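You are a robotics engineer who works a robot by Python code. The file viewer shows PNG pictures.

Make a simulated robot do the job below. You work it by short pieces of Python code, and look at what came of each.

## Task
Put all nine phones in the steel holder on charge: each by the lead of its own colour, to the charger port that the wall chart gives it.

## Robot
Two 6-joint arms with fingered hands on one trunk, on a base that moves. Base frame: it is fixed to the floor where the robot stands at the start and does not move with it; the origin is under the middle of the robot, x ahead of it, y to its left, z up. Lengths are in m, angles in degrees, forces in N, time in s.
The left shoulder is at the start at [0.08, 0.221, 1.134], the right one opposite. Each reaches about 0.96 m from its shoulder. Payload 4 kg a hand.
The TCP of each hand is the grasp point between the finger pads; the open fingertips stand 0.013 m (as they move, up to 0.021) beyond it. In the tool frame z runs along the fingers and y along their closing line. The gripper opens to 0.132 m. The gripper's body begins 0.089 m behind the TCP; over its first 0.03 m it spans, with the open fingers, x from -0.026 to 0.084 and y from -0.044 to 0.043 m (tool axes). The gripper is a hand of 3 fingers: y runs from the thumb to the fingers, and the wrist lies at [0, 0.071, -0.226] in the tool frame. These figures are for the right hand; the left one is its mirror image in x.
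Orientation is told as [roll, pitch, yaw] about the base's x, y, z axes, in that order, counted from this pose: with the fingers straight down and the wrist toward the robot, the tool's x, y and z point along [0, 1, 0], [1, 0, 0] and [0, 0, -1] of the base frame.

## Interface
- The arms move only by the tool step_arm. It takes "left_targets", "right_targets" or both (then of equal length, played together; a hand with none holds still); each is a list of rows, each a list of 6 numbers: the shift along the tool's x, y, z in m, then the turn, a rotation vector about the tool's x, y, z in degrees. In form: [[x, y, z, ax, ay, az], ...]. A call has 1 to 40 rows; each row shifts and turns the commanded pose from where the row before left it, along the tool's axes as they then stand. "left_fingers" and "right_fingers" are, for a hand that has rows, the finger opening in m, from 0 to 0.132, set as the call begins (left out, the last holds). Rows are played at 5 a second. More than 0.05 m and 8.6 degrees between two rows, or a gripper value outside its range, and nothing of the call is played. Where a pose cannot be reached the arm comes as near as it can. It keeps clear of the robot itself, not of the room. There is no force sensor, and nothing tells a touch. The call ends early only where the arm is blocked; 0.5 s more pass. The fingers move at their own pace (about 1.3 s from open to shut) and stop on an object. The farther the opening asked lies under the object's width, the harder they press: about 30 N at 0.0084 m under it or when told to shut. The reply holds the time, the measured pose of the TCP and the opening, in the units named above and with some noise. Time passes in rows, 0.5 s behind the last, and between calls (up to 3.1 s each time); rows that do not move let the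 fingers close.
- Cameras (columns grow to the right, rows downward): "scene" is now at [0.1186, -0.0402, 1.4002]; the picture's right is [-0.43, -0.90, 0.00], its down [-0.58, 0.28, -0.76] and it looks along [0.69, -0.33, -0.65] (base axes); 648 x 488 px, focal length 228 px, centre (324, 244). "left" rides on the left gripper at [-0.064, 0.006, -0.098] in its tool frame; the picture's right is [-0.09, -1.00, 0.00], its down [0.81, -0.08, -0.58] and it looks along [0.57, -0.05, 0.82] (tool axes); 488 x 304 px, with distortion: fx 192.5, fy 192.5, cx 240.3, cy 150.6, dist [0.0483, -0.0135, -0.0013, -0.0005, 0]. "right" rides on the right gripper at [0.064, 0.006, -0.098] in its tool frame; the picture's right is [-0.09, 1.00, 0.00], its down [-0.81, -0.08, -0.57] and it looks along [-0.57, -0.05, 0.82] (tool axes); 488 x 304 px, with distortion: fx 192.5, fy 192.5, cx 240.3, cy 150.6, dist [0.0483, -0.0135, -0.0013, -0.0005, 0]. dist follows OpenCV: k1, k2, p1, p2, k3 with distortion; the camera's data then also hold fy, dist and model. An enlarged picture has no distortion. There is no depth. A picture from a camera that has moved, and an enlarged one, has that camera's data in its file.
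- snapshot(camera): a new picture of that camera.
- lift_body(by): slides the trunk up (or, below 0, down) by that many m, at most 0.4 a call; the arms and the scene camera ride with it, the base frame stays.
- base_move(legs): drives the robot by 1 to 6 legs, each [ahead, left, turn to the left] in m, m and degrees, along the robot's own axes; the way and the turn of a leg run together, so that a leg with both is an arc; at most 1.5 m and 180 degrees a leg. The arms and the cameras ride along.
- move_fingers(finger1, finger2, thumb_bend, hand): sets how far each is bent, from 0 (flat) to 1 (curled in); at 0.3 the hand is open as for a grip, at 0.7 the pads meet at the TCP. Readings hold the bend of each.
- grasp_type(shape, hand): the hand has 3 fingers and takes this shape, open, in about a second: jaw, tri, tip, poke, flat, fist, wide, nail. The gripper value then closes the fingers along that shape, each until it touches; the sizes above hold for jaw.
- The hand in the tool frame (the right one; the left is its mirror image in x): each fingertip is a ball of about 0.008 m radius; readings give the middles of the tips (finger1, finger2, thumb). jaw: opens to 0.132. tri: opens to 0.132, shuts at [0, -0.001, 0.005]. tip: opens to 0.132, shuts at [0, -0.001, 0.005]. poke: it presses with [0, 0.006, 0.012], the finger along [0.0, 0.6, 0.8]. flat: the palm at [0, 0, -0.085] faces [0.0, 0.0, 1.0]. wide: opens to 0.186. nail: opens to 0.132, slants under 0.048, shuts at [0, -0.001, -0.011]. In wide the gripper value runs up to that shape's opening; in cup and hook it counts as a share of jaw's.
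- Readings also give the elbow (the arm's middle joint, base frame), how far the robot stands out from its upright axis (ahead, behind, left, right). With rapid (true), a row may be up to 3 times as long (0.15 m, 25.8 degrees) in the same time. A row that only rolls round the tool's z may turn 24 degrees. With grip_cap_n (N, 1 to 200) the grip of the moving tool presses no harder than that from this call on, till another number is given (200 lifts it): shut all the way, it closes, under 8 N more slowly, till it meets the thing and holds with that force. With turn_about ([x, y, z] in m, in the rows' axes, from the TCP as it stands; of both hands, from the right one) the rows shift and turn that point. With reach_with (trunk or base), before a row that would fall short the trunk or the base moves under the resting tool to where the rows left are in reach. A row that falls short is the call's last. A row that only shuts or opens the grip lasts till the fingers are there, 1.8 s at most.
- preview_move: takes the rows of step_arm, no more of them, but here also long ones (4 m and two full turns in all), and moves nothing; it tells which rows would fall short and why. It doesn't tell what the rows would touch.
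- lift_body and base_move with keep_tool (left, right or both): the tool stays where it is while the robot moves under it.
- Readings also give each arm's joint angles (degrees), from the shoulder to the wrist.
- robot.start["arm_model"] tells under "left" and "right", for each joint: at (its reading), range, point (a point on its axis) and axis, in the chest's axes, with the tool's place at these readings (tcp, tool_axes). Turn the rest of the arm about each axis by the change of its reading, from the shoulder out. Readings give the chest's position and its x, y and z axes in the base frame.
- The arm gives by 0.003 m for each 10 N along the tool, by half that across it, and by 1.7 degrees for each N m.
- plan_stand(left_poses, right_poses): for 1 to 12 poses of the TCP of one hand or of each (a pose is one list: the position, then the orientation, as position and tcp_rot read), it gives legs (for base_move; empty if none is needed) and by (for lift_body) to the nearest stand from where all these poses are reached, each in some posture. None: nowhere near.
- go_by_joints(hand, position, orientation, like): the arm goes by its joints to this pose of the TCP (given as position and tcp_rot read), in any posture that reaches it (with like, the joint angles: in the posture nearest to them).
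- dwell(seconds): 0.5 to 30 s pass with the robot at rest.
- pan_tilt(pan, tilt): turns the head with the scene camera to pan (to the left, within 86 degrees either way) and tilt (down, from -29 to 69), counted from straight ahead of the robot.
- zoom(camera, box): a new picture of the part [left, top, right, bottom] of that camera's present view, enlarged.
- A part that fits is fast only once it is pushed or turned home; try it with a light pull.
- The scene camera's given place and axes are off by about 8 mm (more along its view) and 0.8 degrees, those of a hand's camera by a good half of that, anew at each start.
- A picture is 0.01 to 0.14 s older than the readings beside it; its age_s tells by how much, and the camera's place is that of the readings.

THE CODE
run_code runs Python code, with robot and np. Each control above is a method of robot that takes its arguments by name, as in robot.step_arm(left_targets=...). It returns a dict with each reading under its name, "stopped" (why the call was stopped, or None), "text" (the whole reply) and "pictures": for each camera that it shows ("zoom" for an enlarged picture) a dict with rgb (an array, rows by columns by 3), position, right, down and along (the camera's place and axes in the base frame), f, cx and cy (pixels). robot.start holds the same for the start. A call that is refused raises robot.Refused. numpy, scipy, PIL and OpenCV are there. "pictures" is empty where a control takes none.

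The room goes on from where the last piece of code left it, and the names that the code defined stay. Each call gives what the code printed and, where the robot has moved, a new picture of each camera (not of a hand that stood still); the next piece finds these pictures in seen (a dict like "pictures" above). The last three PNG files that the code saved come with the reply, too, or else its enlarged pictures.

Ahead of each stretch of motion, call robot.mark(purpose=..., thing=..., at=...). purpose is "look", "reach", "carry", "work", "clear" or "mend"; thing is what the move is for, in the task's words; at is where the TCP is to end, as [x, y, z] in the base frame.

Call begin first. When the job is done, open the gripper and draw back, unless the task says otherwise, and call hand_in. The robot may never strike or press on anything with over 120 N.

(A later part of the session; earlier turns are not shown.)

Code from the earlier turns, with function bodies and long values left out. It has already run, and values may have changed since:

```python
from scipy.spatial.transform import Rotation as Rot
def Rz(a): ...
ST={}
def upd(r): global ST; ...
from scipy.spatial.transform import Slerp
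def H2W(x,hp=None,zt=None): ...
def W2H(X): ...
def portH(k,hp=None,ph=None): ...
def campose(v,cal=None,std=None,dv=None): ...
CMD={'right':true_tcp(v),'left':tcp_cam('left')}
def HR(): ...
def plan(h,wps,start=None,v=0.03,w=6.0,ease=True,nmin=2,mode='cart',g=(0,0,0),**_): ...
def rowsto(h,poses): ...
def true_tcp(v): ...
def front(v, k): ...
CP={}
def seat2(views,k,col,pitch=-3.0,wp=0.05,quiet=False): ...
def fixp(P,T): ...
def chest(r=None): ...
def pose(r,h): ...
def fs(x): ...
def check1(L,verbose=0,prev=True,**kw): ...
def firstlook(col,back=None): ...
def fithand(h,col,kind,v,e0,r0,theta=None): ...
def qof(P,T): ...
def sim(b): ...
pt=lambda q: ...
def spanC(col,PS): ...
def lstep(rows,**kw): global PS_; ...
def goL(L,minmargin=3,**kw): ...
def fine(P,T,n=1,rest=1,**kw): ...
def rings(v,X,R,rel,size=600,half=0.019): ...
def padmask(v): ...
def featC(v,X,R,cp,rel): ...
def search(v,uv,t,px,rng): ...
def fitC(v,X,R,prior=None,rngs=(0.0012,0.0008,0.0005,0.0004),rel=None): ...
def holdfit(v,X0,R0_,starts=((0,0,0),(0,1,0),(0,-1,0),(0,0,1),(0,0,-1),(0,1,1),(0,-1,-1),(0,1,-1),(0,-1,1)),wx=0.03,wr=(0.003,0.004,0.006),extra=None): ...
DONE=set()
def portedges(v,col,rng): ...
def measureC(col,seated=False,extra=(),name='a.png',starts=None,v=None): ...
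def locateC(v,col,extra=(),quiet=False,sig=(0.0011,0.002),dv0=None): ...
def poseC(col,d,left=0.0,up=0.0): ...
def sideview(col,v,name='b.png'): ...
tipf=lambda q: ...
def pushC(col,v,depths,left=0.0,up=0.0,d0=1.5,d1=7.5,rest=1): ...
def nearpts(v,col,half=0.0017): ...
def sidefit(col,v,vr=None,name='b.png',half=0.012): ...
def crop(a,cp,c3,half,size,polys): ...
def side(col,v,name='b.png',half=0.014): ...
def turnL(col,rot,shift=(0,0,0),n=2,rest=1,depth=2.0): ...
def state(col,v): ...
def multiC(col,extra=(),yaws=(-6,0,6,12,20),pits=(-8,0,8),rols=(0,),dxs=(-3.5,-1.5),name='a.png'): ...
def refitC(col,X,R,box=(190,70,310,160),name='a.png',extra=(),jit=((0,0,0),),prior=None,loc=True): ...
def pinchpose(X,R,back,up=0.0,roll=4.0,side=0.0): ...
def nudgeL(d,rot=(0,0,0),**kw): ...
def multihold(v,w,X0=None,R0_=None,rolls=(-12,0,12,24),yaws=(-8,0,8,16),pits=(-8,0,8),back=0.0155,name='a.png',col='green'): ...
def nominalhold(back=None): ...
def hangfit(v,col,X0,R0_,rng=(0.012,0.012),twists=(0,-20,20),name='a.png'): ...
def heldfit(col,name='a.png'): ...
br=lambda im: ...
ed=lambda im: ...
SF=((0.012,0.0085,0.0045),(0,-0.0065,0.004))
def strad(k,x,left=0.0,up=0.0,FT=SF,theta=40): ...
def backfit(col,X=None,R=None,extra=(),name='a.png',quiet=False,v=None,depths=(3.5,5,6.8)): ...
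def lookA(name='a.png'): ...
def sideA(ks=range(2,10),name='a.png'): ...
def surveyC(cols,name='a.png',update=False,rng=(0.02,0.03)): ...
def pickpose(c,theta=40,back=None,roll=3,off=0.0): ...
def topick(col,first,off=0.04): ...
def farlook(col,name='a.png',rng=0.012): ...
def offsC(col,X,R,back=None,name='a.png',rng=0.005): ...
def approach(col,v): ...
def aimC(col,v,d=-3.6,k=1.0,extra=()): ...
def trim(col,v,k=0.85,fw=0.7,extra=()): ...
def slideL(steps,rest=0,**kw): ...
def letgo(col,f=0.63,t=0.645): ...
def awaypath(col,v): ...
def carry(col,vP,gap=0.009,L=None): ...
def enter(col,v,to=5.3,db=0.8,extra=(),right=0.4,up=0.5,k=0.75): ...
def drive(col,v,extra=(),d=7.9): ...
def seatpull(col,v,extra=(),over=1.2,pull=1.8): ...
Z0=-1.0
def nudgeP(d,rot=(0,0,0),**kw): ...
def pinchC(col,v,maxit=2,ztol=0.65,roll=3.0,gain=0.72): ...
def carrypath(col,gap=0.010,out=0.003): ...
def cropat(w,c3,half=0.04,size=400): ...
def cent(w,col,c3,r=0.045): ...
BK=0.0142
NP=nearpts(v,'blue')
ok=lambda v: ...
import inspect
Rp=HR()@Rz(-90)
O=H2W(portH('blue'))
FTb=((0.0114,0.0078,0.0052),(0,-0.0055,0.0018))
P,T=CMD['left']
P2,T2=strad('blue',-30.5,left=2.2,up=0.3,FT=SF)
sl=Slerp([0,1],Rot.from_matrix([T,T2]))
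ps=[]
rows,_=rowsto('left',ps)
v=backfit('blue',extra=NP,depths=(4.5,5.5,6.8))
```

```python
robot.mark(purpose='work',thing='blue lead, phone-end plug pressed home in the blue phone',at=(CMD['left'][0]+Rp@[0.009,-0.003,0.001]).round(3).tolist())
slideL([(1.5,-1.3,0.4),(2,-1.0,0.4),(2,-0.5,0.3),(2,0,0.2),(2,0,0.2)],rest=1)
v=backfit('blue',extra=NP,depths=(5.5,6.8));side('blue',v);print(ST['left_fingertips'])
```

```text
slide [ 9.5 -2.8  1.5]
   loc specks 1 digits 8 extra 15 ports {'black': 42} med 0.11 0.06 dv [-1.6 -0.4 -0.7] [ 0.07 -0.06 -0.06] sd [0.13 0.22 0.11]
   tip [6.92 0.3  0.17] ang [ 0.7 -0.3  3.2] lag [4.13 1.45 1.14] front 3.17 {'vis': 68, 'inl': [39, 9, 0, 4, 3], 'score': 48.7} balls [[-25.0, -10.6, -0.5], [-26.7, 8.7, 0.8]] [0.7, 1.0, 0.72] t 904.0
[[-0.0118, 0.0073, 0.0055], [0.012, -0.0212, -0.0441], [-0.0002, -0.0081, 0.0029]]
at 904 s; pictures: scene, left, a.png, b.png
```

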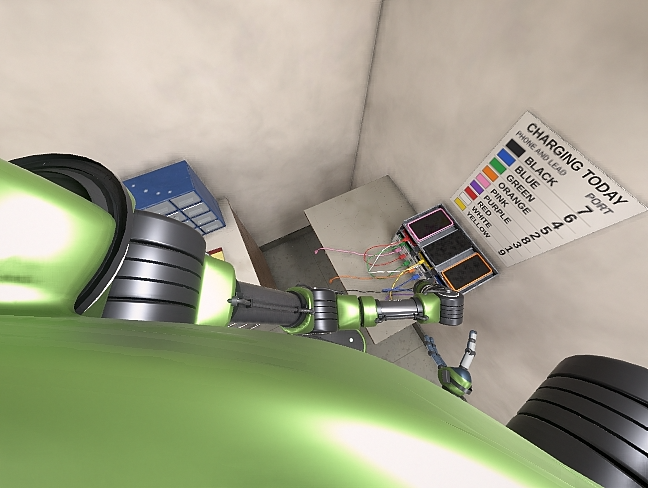

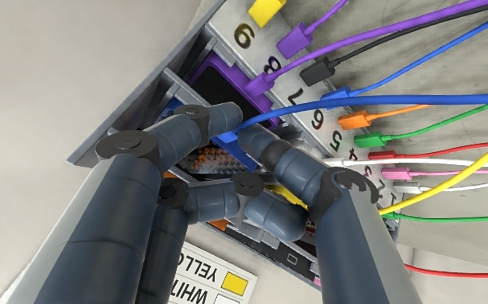

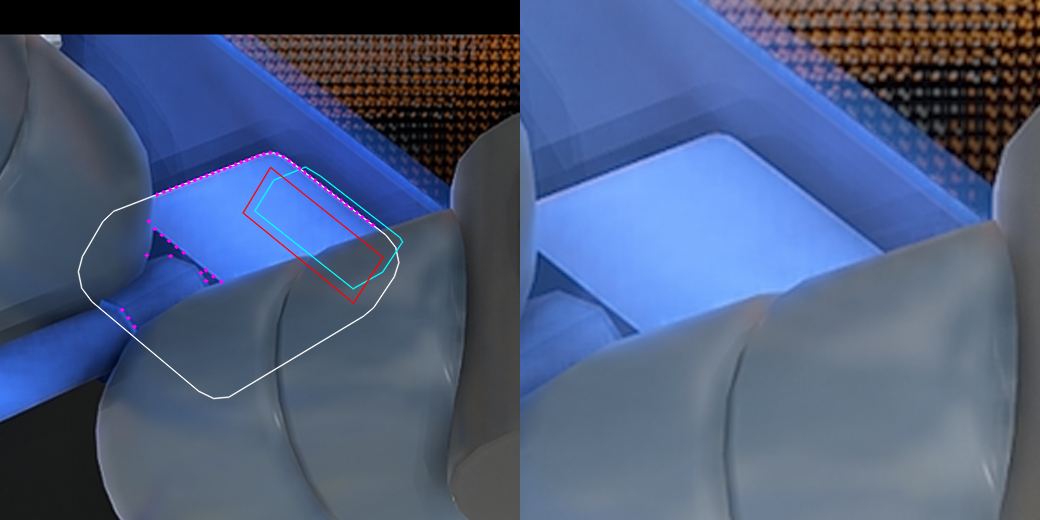

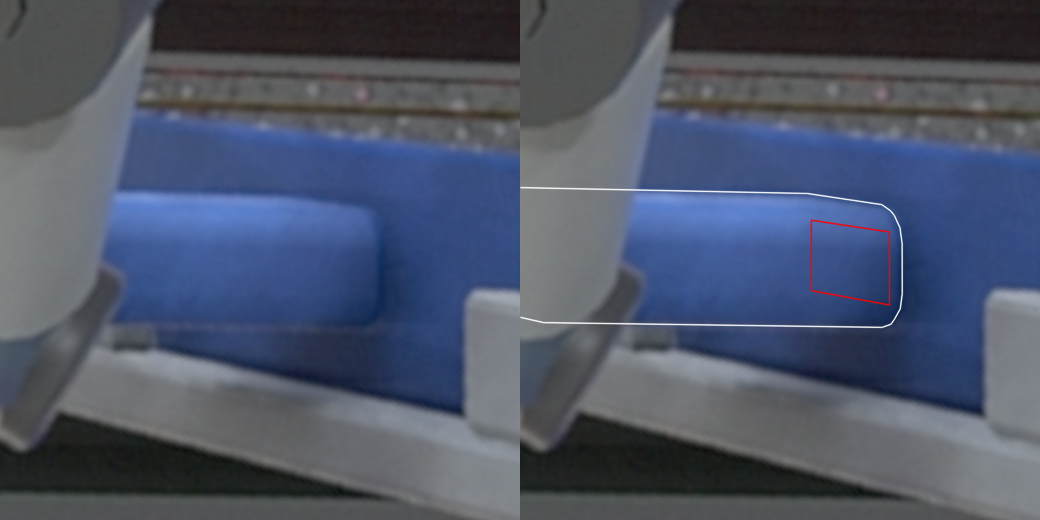

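```python
slideL([(1.3,1.0,0.2),(0,0,0),(-3,0,-0.5),(-3,0,-0.4),(-3,-0.3,-0.2)],rest=0)
v=backfit('blue',extra=NP,depths=(5.5,6.8));side('blue',v);print(ST['left_fingertips'])
```

```text
slide [-7.7  0.7 -0.9]
   loc specks 2 digits 6 extra 15 ports {'black': 42} med 0.1 0.07 dv [-0.9  1.1 -0.6] [ 0.13 -0.03  0.03] sd [0.11 0.16 0.1 ]
   tip [ 7.11 -0.2   0.19] ang [ 3.1 -0.5  2.5] lag [-0.02  2.42 -0.47] front 3.23 {'vis': 87, 'inl': [46, 10, 9, 4, 4], 'score': 58.7} balls [[-29.6, -10.3, 1.2], [-30.6, 9.1, -0.8]] [0.71, 1.0, 0.7] t 905.6
[[-0.0117, 0.0067, 0.004], [0.012, -0.0212, -0.0441], [-0.001, -0.0097, 0.0044]]
at 906 s; pictures: scene, left, a.png, b.png
```

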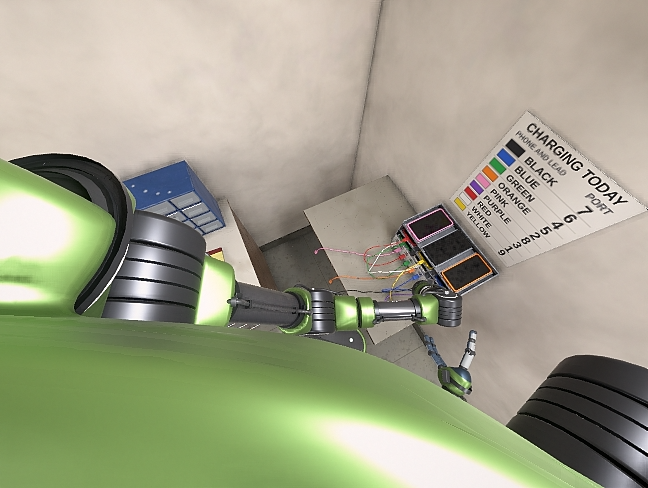

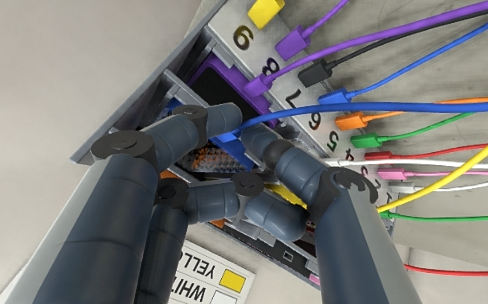

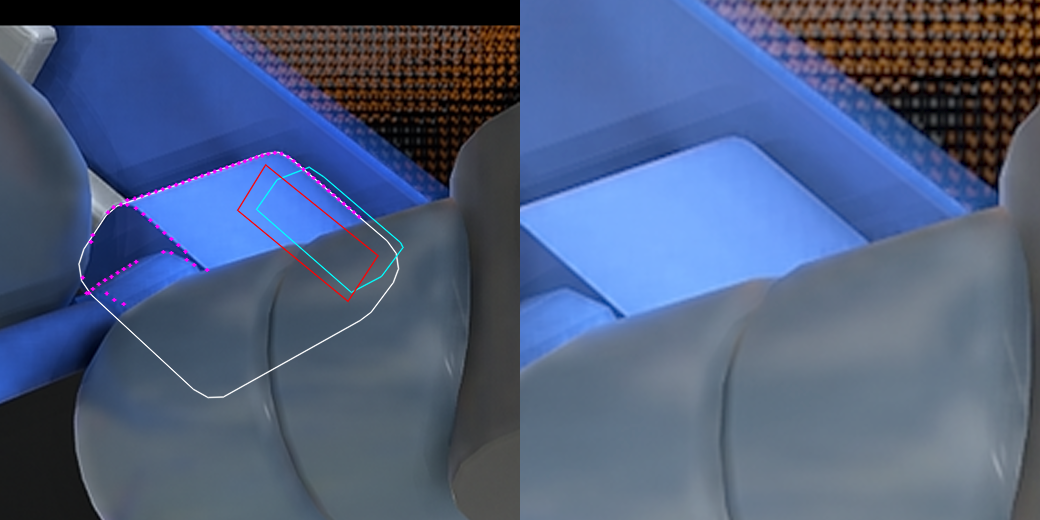

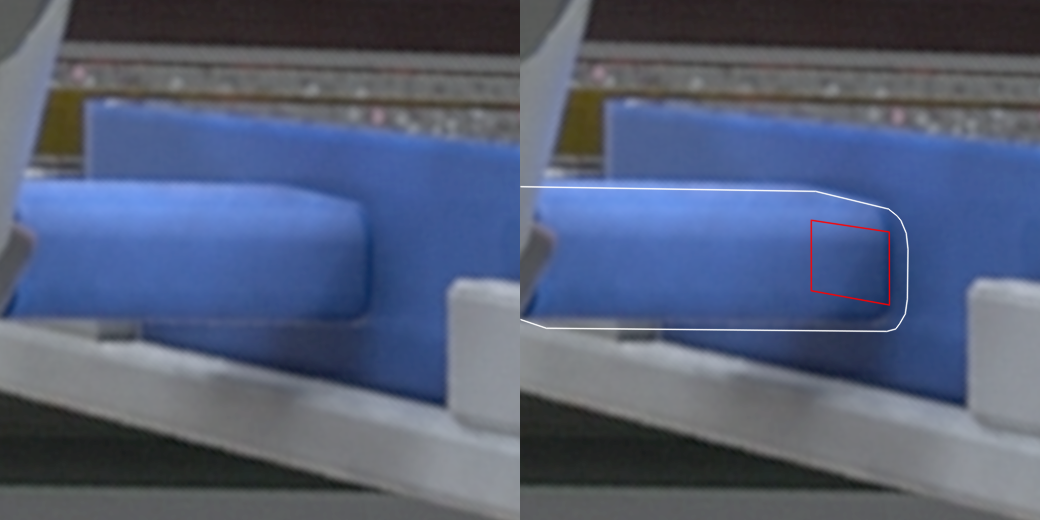

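```python
v=letgo('blue',0.635,0.64);side('blue',v)
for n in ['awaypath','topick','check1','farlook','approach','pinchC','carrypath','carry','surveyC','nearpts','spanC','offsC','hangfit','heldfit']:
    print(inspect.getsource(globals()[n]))
```

```text
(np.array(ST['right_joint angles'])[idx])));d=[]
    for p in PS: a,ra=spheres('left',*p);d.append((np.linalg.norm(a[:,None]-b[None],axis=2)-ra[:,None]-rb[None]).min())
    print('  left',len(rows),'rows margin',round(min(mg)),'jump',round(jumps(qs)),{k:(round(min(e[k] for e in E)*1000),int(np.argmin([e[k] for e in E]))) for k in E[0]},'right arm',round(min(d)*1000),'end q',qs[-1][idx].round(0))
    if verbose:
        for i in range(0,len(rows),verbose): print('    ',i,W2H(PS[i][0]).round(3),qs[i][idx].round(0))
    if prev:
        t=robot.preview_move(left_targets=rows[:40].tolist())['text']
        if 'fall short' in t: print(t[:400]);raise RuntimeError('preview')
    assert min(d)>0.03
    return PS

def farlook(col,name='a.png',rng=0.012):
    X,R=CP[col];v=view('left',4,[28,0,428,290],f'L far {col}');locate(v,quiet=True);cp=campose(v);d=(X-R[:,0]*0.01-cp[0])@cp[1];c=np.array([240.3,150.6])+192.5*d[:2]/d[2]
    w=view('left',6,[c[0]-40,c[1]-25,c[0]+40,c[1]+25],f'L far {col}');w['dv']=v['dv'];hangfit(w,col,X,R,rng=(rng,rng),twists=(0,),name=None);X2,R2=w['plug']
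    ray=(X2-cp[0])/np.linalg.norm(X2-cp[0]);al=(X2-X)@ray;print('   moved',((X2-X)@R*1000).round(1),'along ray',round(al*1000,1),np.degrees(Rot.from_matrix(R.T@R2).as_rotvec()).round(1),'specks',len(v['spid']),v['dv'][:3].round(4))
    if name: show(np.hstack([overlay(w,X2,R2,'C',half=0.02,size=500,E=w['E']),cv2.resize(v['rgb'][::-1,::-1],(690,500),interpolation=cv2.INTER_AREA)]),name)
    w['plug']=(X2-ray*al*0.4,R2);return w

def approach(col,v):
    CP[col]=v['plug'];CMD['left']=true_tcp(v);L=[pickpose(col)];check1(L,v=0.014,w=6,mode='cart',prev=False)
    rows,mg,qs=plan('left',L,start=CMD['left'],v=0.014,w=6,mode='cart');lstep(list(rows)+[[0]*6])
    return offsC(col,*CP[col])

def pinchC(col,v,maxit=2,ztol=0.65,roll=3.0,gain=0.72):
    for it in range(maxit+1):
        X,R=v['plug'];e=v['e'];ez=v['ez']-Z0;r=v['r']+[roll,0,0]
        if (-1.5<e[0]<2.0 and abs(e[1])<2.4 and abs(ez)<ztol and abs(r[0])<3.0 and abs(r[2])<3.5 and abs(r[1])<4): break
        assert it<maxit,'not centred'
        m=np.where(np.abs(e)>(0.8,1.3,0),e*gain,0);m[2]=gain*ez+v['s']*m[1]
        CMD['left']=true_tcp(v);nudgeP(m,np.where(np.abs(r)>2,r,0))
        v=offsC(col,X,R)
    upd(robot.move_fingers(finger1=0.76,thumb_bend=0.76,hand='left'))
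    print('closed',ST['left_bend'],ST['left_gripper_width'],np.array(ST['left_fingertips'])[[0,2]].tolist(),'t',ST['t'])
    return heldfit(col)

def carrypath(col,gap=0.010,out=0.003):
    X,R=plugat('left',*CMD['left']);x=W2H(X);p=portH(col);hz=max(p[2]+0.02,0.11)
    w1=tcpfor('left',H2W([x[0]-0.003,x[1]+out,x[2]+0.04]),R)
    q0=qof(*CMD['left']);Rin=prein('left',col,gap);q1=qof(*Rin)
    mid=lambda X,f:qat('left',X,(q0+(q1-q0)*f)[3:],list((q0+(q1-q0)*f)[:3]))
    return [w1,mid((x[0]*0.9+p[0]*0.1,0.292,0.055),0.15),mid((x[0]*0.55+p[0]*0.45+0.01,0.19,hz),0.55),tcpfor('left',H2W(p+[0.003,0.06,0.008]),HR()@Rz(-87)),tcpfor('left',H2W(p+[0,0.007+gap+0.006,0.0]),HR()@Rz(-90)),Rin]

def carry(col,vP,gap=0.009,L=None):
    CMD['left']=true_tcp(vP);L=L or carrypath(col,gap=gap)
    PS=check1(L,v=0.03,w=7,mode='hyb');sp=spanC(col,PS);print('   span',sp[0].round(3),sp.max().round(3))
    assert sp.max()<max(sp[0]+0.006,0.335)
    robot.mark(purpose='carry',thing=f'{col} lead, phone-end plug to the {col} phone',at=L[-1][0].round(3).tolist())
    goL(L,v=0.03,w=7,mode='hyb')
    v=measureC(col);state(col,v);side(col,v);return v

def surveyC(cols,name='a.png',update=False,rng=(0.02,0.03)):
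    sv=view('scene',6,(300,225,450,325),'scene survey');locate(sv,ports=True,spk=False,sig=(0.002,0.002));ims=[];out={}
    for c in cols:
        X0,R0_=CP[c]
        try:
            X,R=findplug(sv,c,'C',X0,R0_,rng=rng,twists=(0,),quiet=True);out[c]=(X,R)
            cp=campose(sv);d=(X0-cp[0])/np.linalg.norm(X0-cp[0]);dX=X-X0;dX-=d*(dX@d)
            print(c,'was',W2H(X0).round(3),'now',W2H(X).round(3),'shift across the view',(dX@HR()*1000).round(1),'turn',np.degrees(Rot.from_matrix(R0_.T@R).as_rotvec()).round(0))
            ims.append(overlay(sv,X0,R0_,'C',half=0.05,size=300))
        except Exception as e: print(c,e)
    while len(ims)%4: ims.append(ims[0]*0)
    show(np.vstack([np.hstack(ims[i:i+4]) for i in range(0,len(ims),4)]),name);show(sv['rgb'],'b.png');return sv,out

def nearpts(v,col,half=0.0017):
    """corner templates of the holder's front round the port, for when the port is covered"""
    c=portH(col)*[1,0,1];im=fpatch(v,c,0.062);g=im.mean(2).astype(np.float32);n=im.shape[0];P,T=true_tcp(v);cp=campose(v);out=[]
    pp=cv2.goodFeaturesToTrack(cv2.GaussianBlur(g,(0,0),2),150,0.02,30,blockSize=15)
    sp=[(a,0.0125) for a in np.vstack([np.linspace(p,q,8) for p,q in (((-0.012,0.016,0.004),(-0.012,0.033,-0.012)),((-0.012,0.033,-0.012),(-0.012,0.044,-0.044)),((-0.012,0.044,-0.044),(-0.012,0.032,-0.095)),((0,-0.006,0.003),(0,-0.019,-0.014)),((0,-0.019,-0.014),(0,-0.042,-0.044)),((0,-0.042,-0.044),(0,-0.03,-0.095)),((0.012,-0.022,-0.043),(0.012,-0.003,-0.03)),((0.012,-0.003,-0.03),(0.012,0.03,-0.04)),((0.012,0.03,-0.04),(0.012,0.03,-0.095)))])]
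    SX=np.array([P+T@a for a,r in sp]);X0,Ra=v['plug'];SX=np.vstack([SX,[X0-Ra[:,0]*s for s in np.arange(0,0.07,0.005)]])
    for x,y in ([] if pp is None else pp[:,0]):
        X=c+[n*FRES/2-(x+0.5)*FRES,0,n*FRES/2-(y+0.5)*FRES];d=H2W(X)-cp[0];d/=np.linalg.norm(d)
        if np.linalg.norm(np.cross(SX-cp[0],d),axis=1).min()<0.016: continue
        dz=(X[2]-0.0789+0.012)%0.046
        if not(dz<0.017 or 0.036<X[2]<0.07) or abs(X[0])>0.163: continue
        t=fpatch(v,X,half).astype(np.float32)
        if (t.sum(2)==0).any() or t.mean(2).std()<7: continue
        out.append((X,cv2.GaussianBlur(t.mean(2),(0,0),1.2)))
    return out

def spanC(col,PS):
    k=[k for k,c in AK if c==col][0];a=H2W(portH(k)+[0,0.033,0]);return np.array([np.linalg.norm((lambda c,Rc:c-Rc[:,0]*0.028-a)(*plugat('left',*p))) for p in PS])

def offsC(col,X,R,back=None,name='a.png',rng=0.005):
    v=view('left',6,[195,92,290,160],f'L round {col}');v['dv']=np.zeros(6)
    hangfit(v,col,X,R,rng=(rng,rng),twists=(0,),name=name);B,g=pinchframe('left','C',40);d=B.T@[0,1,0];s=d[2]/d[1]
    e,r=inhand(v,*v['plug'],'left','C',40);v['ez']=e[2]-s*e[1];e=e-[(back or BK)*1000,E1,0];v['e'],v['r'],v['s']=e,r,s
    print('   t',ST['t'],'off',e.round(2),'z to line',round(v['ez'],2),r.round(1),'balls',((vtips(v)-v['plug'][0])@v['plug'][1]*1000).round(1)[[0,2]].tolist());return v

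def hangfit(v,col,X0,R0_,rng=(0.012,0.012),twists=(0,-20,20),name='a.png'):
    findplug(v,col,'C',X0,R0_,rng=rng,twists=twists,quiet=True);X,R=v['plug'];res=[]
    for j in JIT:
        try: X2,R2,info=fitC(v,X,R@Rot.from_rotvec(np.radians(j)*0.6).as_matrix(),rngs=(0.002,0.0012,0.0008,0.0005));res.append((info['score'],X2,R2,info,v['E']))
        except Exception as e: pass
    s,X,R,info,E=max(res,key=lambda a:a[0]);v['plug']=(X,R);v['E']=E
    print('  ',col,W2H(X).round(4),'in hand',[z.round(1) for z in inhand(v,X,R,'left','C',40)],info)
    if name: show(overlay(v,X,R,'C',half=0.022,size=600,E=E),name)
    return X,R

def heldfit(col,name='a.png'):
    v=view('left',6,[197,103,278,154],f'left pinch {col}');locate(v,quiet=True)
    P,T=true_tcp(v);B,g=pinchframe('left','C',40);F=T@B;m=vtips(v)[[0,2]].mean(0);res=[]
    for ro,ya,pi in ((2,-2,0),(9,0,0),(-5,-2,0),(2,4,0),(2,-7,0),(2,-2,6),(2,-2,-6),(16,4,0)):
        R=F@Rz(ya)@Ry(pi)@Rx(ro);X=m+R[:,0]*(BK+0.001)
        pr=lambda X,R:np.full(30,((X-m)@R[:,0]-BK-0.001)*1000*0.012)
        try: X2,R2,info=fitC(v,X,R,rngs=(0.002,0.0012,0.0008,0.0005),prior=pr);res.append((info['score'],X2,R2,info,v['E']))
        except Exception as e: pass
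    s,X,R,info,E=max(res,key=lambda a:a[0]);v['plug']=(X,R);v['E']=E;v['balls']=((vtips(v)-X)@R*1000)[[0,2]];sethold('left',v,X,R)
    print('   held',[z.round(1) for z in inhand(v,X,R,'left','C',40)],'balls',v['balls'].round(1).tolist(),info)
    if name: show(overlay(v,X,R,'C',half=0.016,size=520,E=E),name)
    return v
at 907 s; pictures: scene, left, a.png, b.png
```

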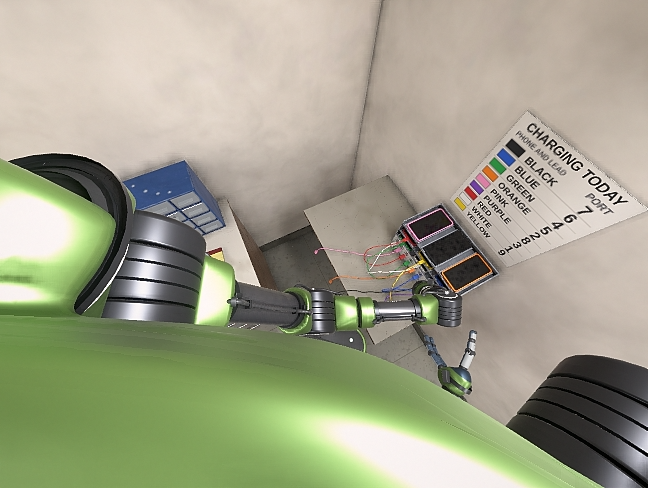

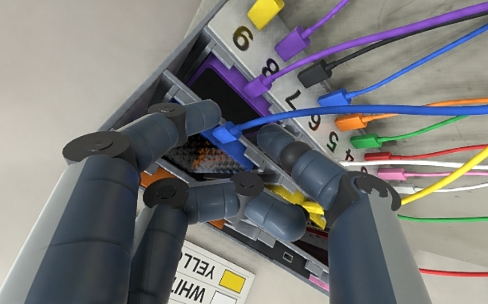

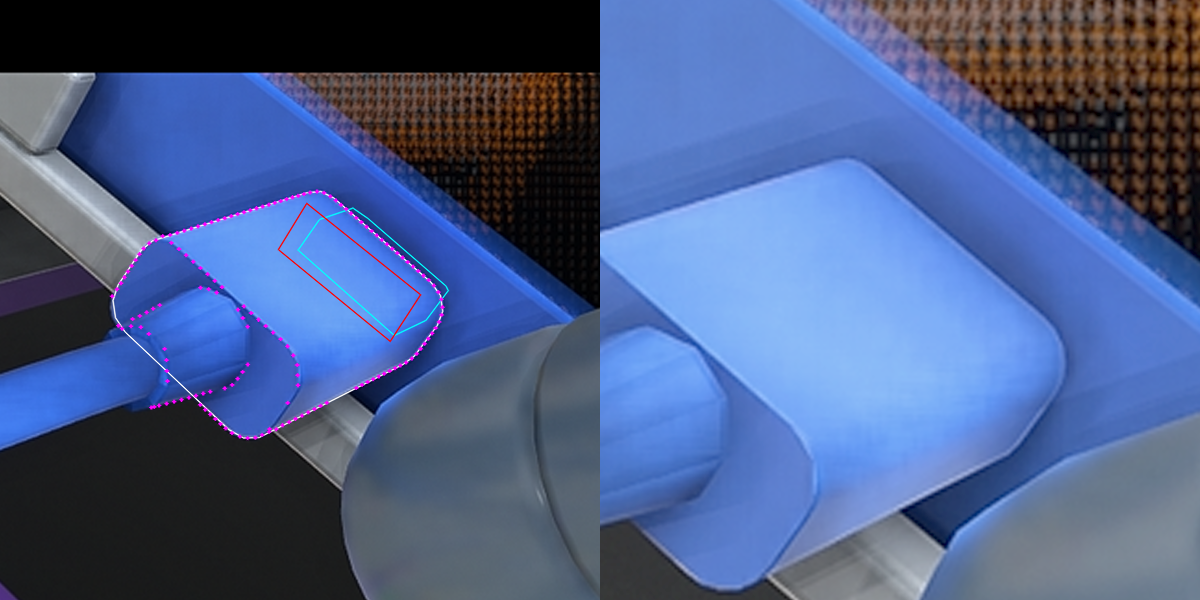

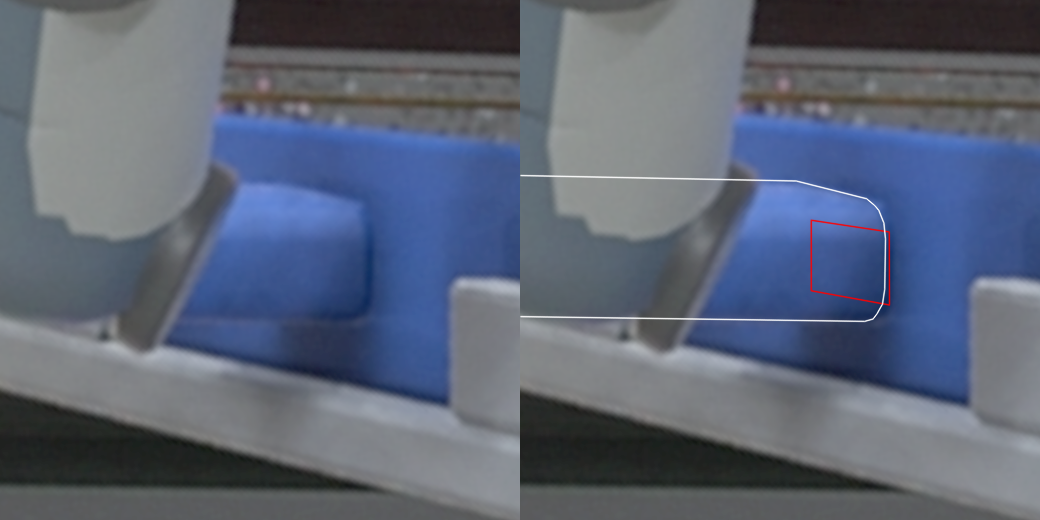

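```python
print(v['tip'].round(2),v['ang'].round(1),front(v,'blue'),DONE)
vB=v
sv,out=surveyC(['pink','black','orange'])
```

```text
[ 5.66 -0.88  0.72] [ 3.2 -0.4  1.6] 3.19 {'blue', 'purple', 'yellow', 'red', 'green', 'white'}
locate scene survey 0 ['pink', 'black', 'orange'] 0 med 0.14 dv [0.08 0.07 0.21] [-0.   -0.   -0.01] sd [1.34 1.35 1.22]
pink was [ 0.285  0.322 -0.066] now [ 0.278  0.325 -0.056] shift across the view [-2.5  1.6 -1.1] turn [-4.  2.  0.]
black was [ 0.068  0.326 -0.084] now [ 0.096  0.302 -0.273] shift across the view [-0.6 -0.7 -0. ] turn [ -7.  10. -11.]
orange was [ 0.135  0.322 -0.086] now [ 0.13   0.321 -0.098] shift across the view [-6.8  0.2 -1.5] turn [-3. -0.  4.]
at 907 s; pictures: a.png, b.png
```

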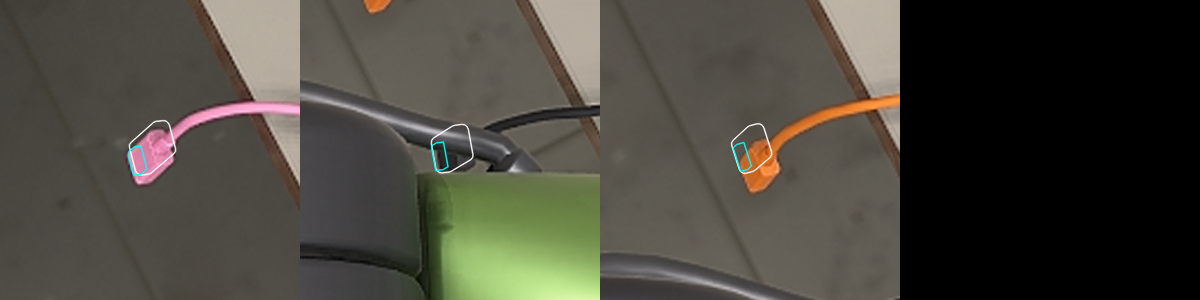

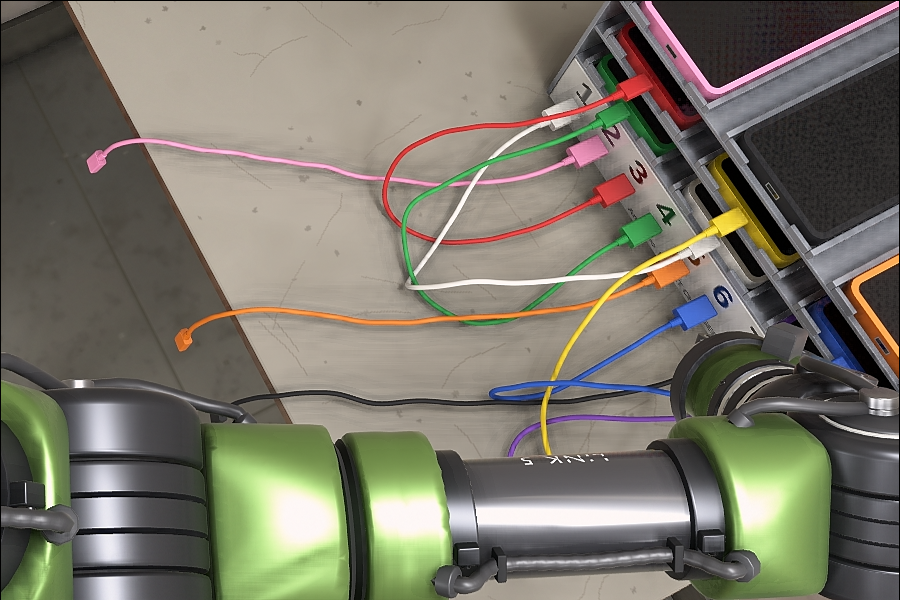

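```python
CP0=dict(CP)
CP['pink']=(CP['pink'][0]+HR()@np.array([-2.5,1.6,-1.1])/1000,CP['pink'][1])
CP['orange']=(CP['orange'][0]+HR()@np.array([-6.8,0.2,-1.5])/1000,CP['orange'][1])
col='pink';A_,first=awaypath('blue',vB);E1=1.2;print(BK,Z0)
L=A_+topick(col,first);PS=check1(L,v=0.03,w=7,mode='hyb',verbose=2)
print('hang R',np.degrees(Rot.from_matrix(Rp.T@CP[col][1]).as_rotvec()).round(0),(HR().T@CP[col][1]).round(2))
# the carry that will follow
sav=CMD['left'];CMD['left']=pickpose(col);L2=carrypath(col,0.009,0.003);PS2=check1(L2,v=0.03,w=7,mode='hyb',verbose=2,prev=False);print(spanC(col,PS2).round(3));CMD['left']=sav
```

```text
0.0142 -1.0
  left 31 rows margin 16 jump 7 {'wall': (212, 0), 'holder': (20, 0), 'table': (40, 28), 'desk': (138, 30), 'body': (63, 18)} right arm 99 end q [ 19.   1.  67.  45. -97.  24.]
     0 [-0.101  0.029  0.138] [-68.  20.  71. -31. -91. -18.]
     2 [-0.101  0.066  0.164] [-70.  14.  83. -32. -98. -20.]
     4 [-0.093  0.101  0.167] [-70.   7.  92. -30. -99. -20.]
     6 [-0.066  0.129  0.165] [-67.   1.  99. -24. -99. -16.]
     8 [-0.027  0.153  0.162] [-59.  -4. 106. -15. -99. -11.]
     10 [0.017 0.176 0.159] [-50.  -8. 110.  -5. -98.  -5.]
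     12 [0.057 0.197 0.154] [-41. -11. 112.   4. -98.   0.]
     14 [0.092 0.218 0.148] [-33. -14. 113.  10. -98.   4.]
     16 [0.127 0.239 0.137] [-25. -15. 112.  16. -98.   7.]
     18 [0.163 0.259 0.12 ] [-16. -15. 110.  21. -98.  10.]
     20 [0.198 0.278 0.101] [ -7. -14. 105.  26. -98.  13.]
     22 [0.227 0.295 0.079] [  0. -12. 100.  30. -97.  15.]
     24 [0.25  0.311 0.056] [  7. -10.  93.  35. -97.  18.]
     26 [0.265 0.326 0.029] [ 12.  -7.  85.  39. -97.  20.]
     28 [ 0.275  0.338 -0.003] [ 17.  -2.  73.  43. -97.  23.]
     30 [ 0.279  0.342 -0.017] [ 19.   1.  67.  45. -97.  24.]
hang R [-91.   2. 140.] [[ 0.18 -0.97  0.14]
 [ 0.39  0.2   0.9 ]
 [-0.91 -0.1   0.41]]
  left 32 rows margin 19 jump 7 {'wall': (213, 31), 'holder': (26, 31), 'table': (25, 0), 'desk': (144, 0), 'body': (65, 13)} right arm 308 end q [-45.  12.  86. -35. -82. -49.]
     0 [ 0.277  0.326 -0.044] [ 16.   5.  56.  46. -91.  21.]
     2 [ 0.274  0.328 -0.009] [ 16.  -0.  69.  46. -96.  26.]
     4 [0.271 0.32  0.017] [ 14.  -6.  81.  43. -94.  22.]
     6 [0.268 0.304 0.038] [  9.  -9.  88.  38. -90.  14.]
     8 [0.264 0.289 0.061] [  5. -11.  94.  33. -88.   8.]
     10 [0.258 0.272 0.092] [  1. -13. 100.  27. -87.   3.]
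     12 [0.249 0.253 0.126] [ -4. -14. 106.  21. -87.  -2.]
     14 [0.238 0.233 0.158] [ -9. -15. 111.  15. -86.  -7.]
     16 [0.226 0.212 0.182] [-14. -14. 114.   8. -86. -13.]
     18 [0.213 0.19  0.191] [-19. -12. 114.   2. -85. -18.]
     20 [0.195 0.169 0.191] [-25. -10. 112.  -6. -86. -24.]
     22 [0.171 0.149 0.19 ] [-31.  -7. 110. -16. -86. -31.]
     24 [0.146 0.127 0.189] [-38.  -4. 107. -26. -86. -38.]
     26 [0.125 0.102 0.187] [-43.   0. 102. -33. -87. -44.]
     28 [0.112 0.07  0.184] [-45.   6.  95. -35. -87. -48.]
     30 [0.109 0.03  0.176] [-45.  11.  87. -34. -82. -49.]
[0.339 0.337 0.334 0.33  0.324 0.317 0.309 0.302 0.296 0.29  0.284 0.28  0.276 0.272 0.269 0.266 0.262 0.256 0.248 0.239 0.229 0.219 0.21  0.201 0.192 0.183 0.175 0.167 0.159 0.147 0.143 0.143]
at 907 s; pictures: scene
```

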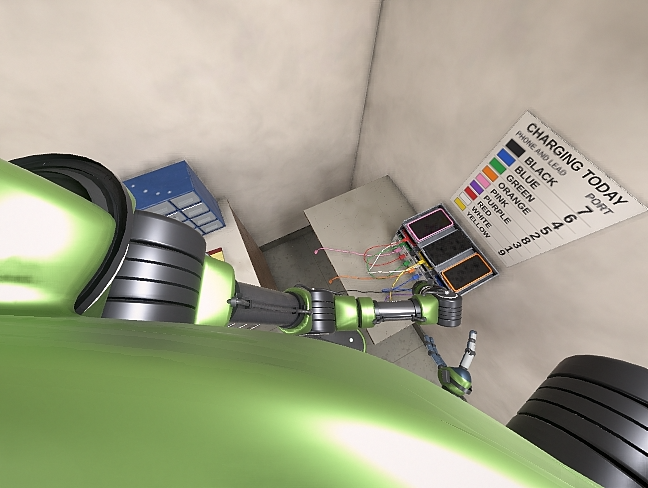

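```python
rows,_,_=plan('left',L,start=CMD['left'],v=0.03,w=7,mode='hyb')
robot.mark(purpose='reach',thing='pink lead, phone-end plug',at=pickpose(col)[0].round(3).tolist())
lstep(rows,grip_cap_n=24)
v=farlook(col)
```

```text
pink [ 0.2809  0.3249 -0.0611] in hand [array([ 32.1,   4.8, -27. ]), array([-7.6,  2.9, -0.4])] {'vis': 183, 'inl': [107, 9, 11, 15, 11], 'score': 127.2}
   moved [-5.5  0.8  4. ] along ray -6.3 [-4.5  3.  -0.5] specks 0 [0. 0. 0.]
at 913 s; pictures: scene, left, a.png
```

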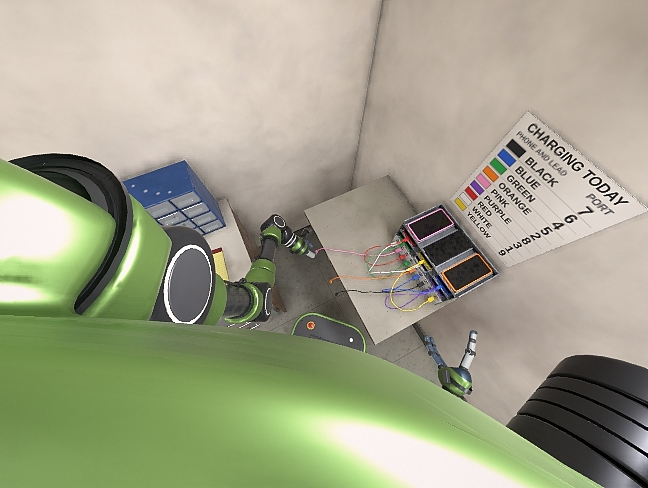

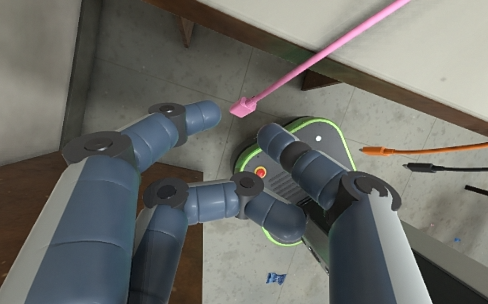

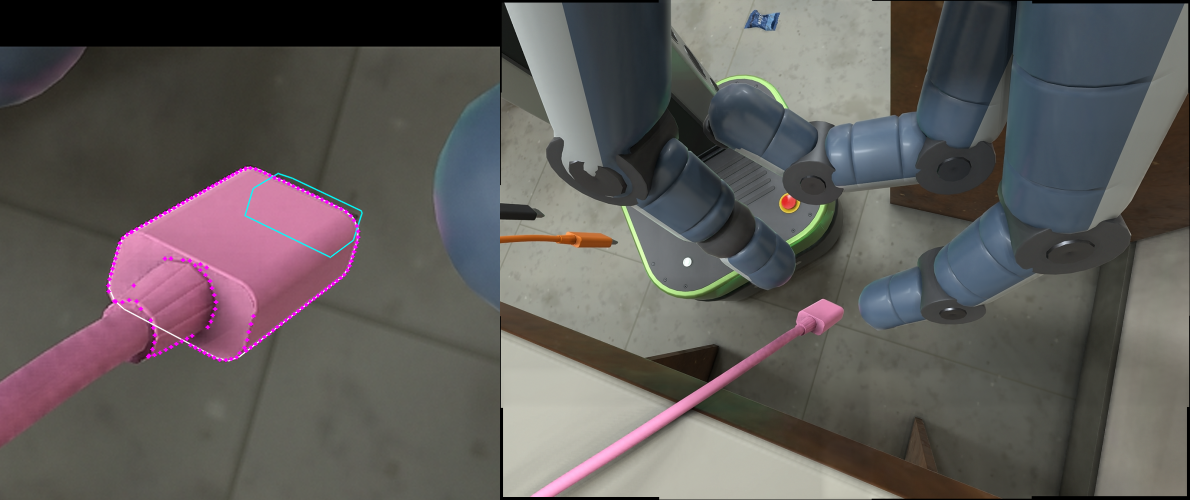

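```python
vF=v;print(W2H(vF['plug'][0]).round(4))
sv,out=surveyC(['pink','black','orange'])
cp=campose(vF);o1=cp[0];d1=vF['plug'][0]-o1
if 'pink' in out:
    o2=campose(sv)[0];d2=out['pink'][0]-o2;d1=d1/np.linalg.norm(d1);d2/=np.linalg.norm(d2)
    t=np.linalg.lstsq(np.c_[d1,-d2],o2-o1,rcond=None)[0];print('angle',np.degrees(np.arccos(d1@d2)).round(1),W2H(o1+d1*t[0]).round(4),W2H(o2+d2*t[1]).round(4))
```

```text
[ 0.2805  0.3248 -0.0636]
locate scene survey 0 ['pink', 'black', 'orange'] 0 med 0.13 dv [0.07 0.01 0.21] [ 0. -0. -0.] sd [1.34 1.35 1.22]
pink was [ 0.282  0.323 -0.068] now [ 0.272  0.322 -0.037] shift across the view [ 1.2 -5.6  1.2] turn [-28.  25.  -6.]
black was [ 0.068  0.326 -0.084] now [ 0.07   0.322 -0.118] shift across the view [-3.  -0.3 -0.4] turn [3. 0. 3.]
orange was [ 0.128  0.322 -0.087] now [ 0.128  0.322 -0.088] shift across the view [-0. -0.  0.] turn [-3.  0.  4.]
angle 29.2 [ 0.2813  0.325  -0.0584] [ 0.2802  0.3186 -0.0579]
at 913 s; pictures: a.png, b.png
```

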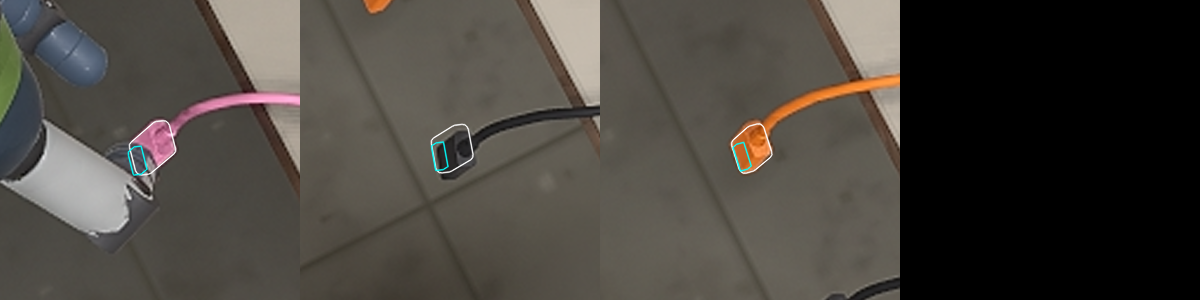

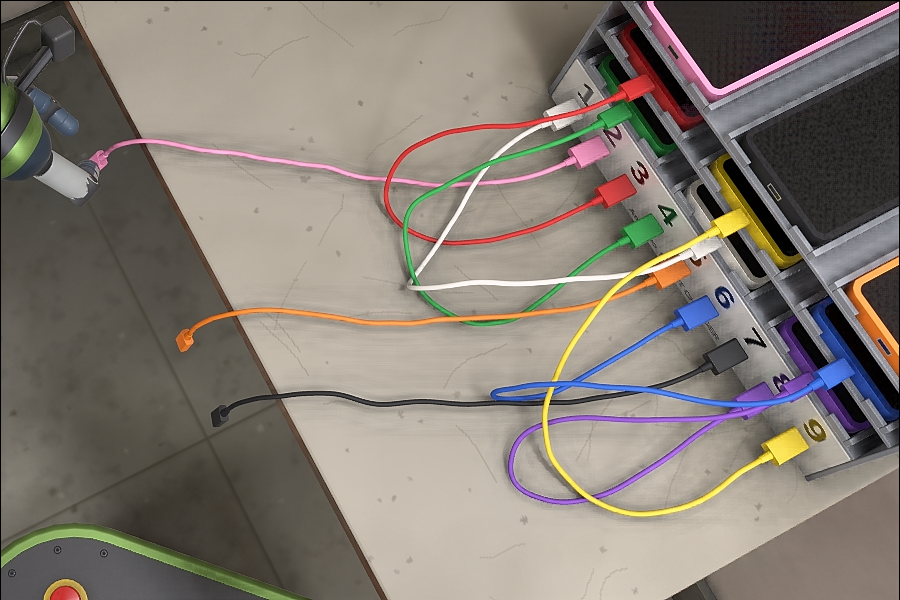

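```python
CP['black']=(CP['black'][0]+HR()@np.array([-3.0,-0.3,-0.4])/1000,CP['black'][1])
vF['plug']=(vF['plug'][0]+[0,0,0.001],vF['plug'][1])
v=approach(col,vF)
```

```text
left 5 rows margin 19 jump 3 {'wall': (498, 4), 'holder': (330, 4), 'table': (25, 4), 'desk': (135, 2), 'body': (165, 0)} right arm 390 end q [ 18.   2.  58.  49. -88.  18.]
   pink [ 0.2807  0.323  -0.0614] in hand [array([13. ,  1.9, -0.7]), array([-3.1, -0. ,  0.3])] {'vis': 178, 'inl': [103, 22, 16, 14, 10], 'score': 124.2}
   t 914.9 off [-1.18  0.66 -0.74] z to line -0.07 [-3.1 -0.   0.3] balls [[-9.8, -19.0, 0.2], [-16.1, 20.5, -2.0]]
at 915 s; pictures: scene, left, a.png
```

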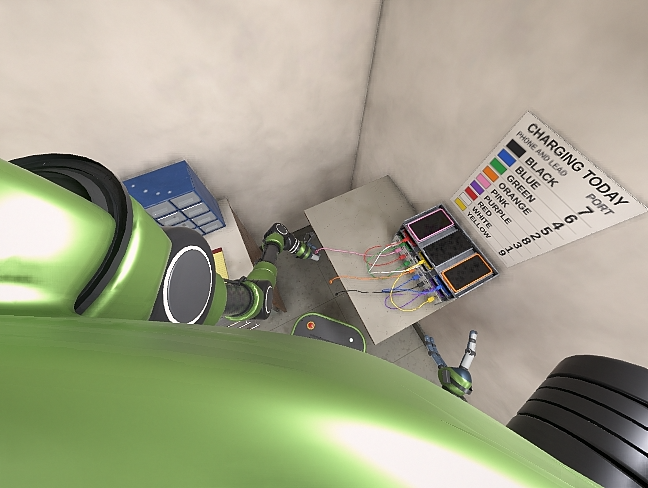

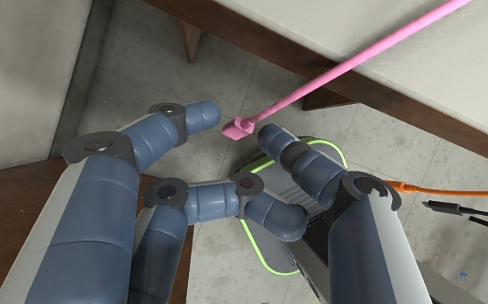

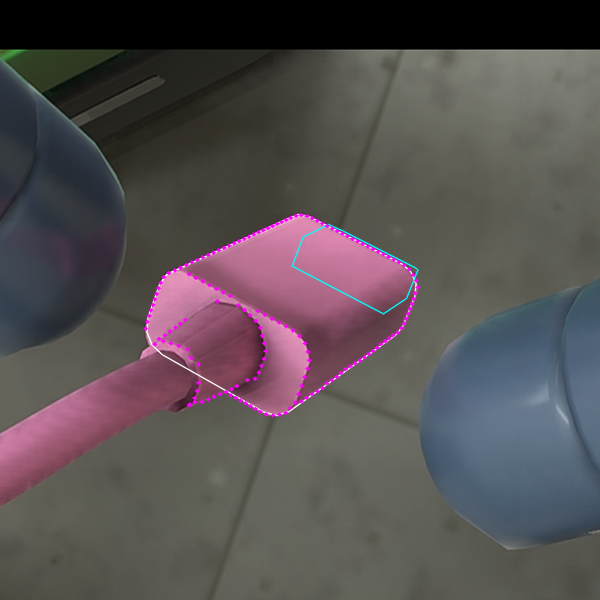

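```python
vP=pinchC(col,v,ztol=0.85)
```

```text
pink [ 0.2807  0.3245 -0.0604] in hand [array([14.3,  2. , -1.5]), array([-3.1, -0. ,  0.2])] {'vis': 178, 'inl': [101, 23, 16, 14, 11], 'score': 123.8}
   t 915.5 off [ 0.13  0.78 -1.55] z to line -0.84 [-3.1 -0.   0.2] balls [[-11.1, -19.2, 1.0], [-17.4, 20.3, -1.2]]
closed [0.65, 1.0, 0.74] 0.0078 [[-0.0118, 0.016, 0.0047], [0.0, -0.0035, 0.001]] t 916.6
   held [array([14.8, -3.7,  3.3]), array([10.9, -3.4,  3. ])] balls [[-13.7, -10.3, -0.2], [-14.2, 12.7, -1.1]] {'vis': 119, 'inl': [47, 13, 16, 18, 10], 'score': 73.4}
at 917 s; pictures: scene, left, a.png
```

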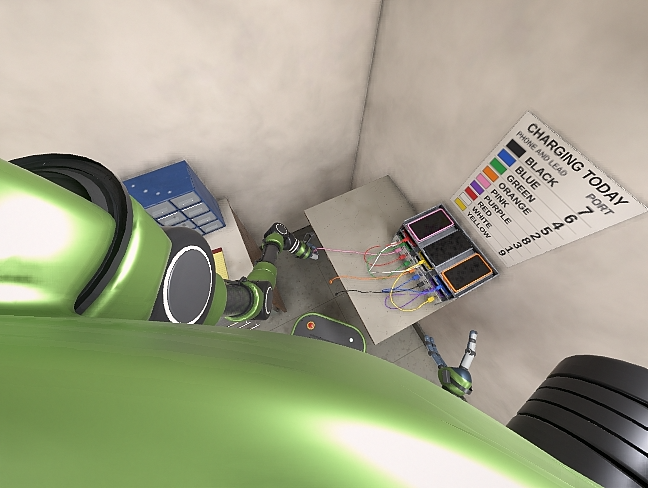

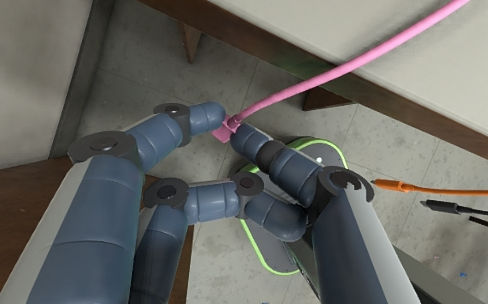

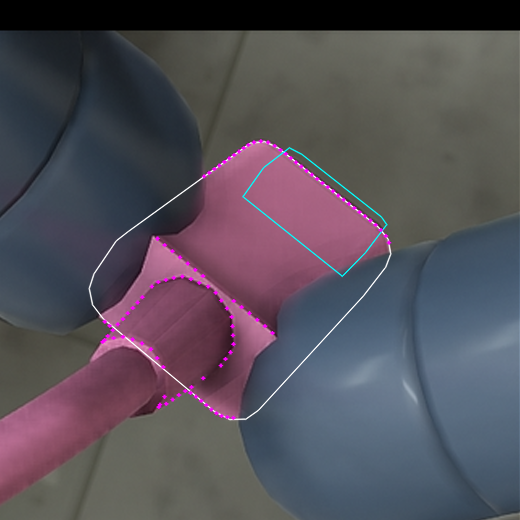

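```python
CMD['left']=true_tcp(vP);L=carrypath(col,0.009,0.003);v=carry(col,vP,L=L)
```

```text
left 31 rows margin 21 jump 7 {'wall': (211, 30), 'holder': (27, 30), 'table': (26, 0), 'desk': (138, 0), 'body': (66, 13)} right arm 328 end q [-39.  14.  85. -22. -83. -57.]
   span 0.343 0.343
   loc specks 15 digits 1 extra 0 ports {'pink': 42, 'black': 42} med 0.11 0.07 dv [-0.4  0.8 -0.6] [ 0.04 -0.1   0.01] sd [0.09 0.12 0.14]
   tip in/left/up [-9.83 -1.63  3.01] ang [-1.  -2.   0.3] | slip [-0.5  0.1  0.9] [-0.6 -1.7  0.4] lag [ 0.3   1.68 -1.72] front -1.71 {'vis': 123, 'inl': [44, 12, 17, 13, 6], 'score': 66.4} t 923.4
   bend [0.65, 1.0, 0.75] open 0.0077 in hand [array([14.3, -3.9,  4.2]), array([10.3, -5.2,  3.3])] balls [[-13.3, -10.1, -0.4], [-13.7, 12.8, -1.5]]
at 923 s; pictures: scene, left, a.png, b.png
```

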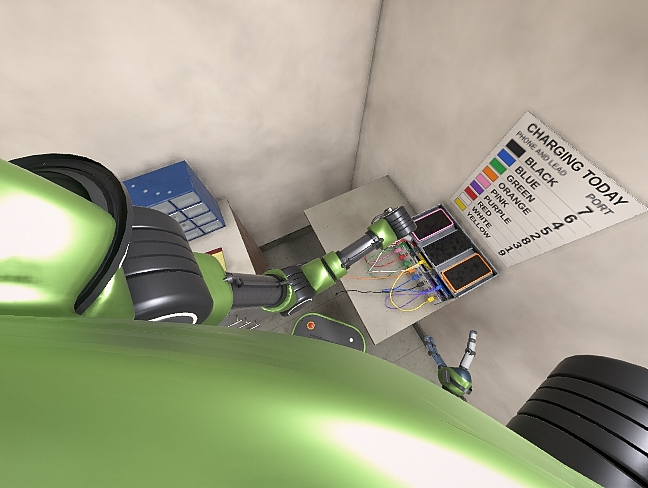

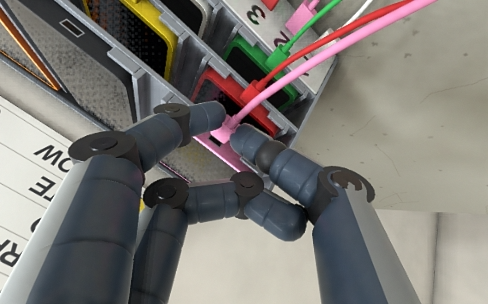

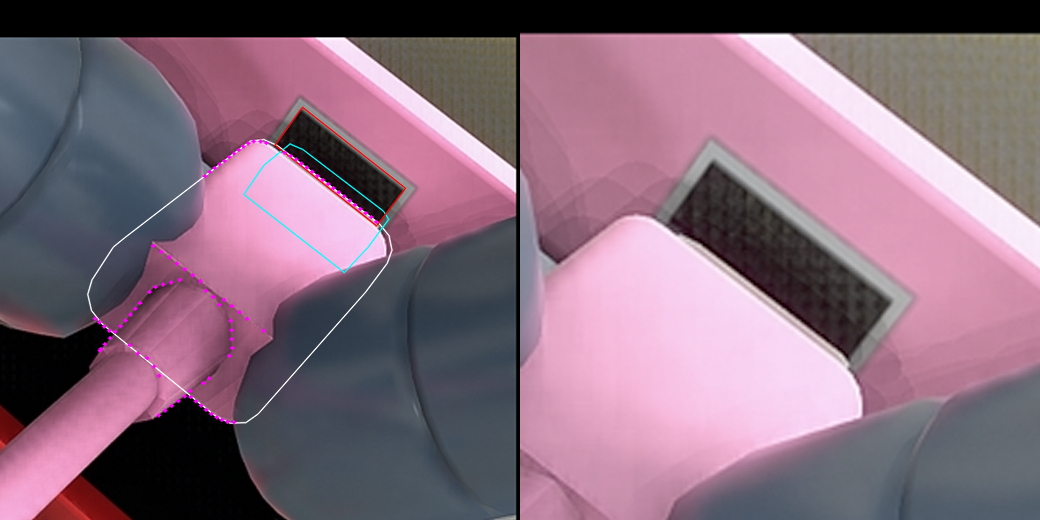

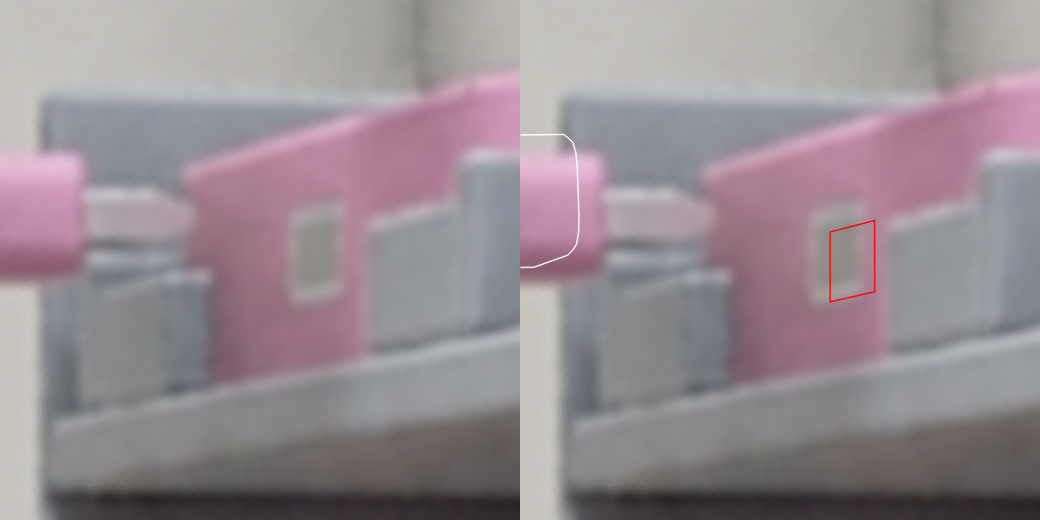

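```python
db=2.2;BIAS=np.array([-0.55,1.1]);NP=nearpts(v,col);print(len(NP))
v=aimC(col,v,d=-2.6-db,k=0.6,extra=NP);side(col,v);state(col,v)
```

```text
18
   loc specks 14 digits 2 extra 18 ports {'pink': 42, 'black': 42} med 0.1 0.03 dv [-0.3  1.  -0.8] [0.16 0.03 0.04] sd [0.08 0.1  0.09]
   tip in/left/up [-5.61 -0.51  0.34] ang [0.1 0.9 0.3] | slip [-0.1  0.  -0.1] [0.  0.5 0.1] lag [ 0.69 -0.39  1.23] front -2.7 {'vis': 124, 'inl': [45, 10, 17, 13, 7], 'score': 66.1} t 924.6
   bend [0.65, 1.0, 0.75] open 0.0077 in hand [array([14.2, -3.8,  4.1]), array([10.3, -4.6,  3.4])] balls [[-13.2, -10.0, -0.4], [-13.5, 12.8, -1.6]]
at 925 s; pictures: scene, left, a.png, b.png
```

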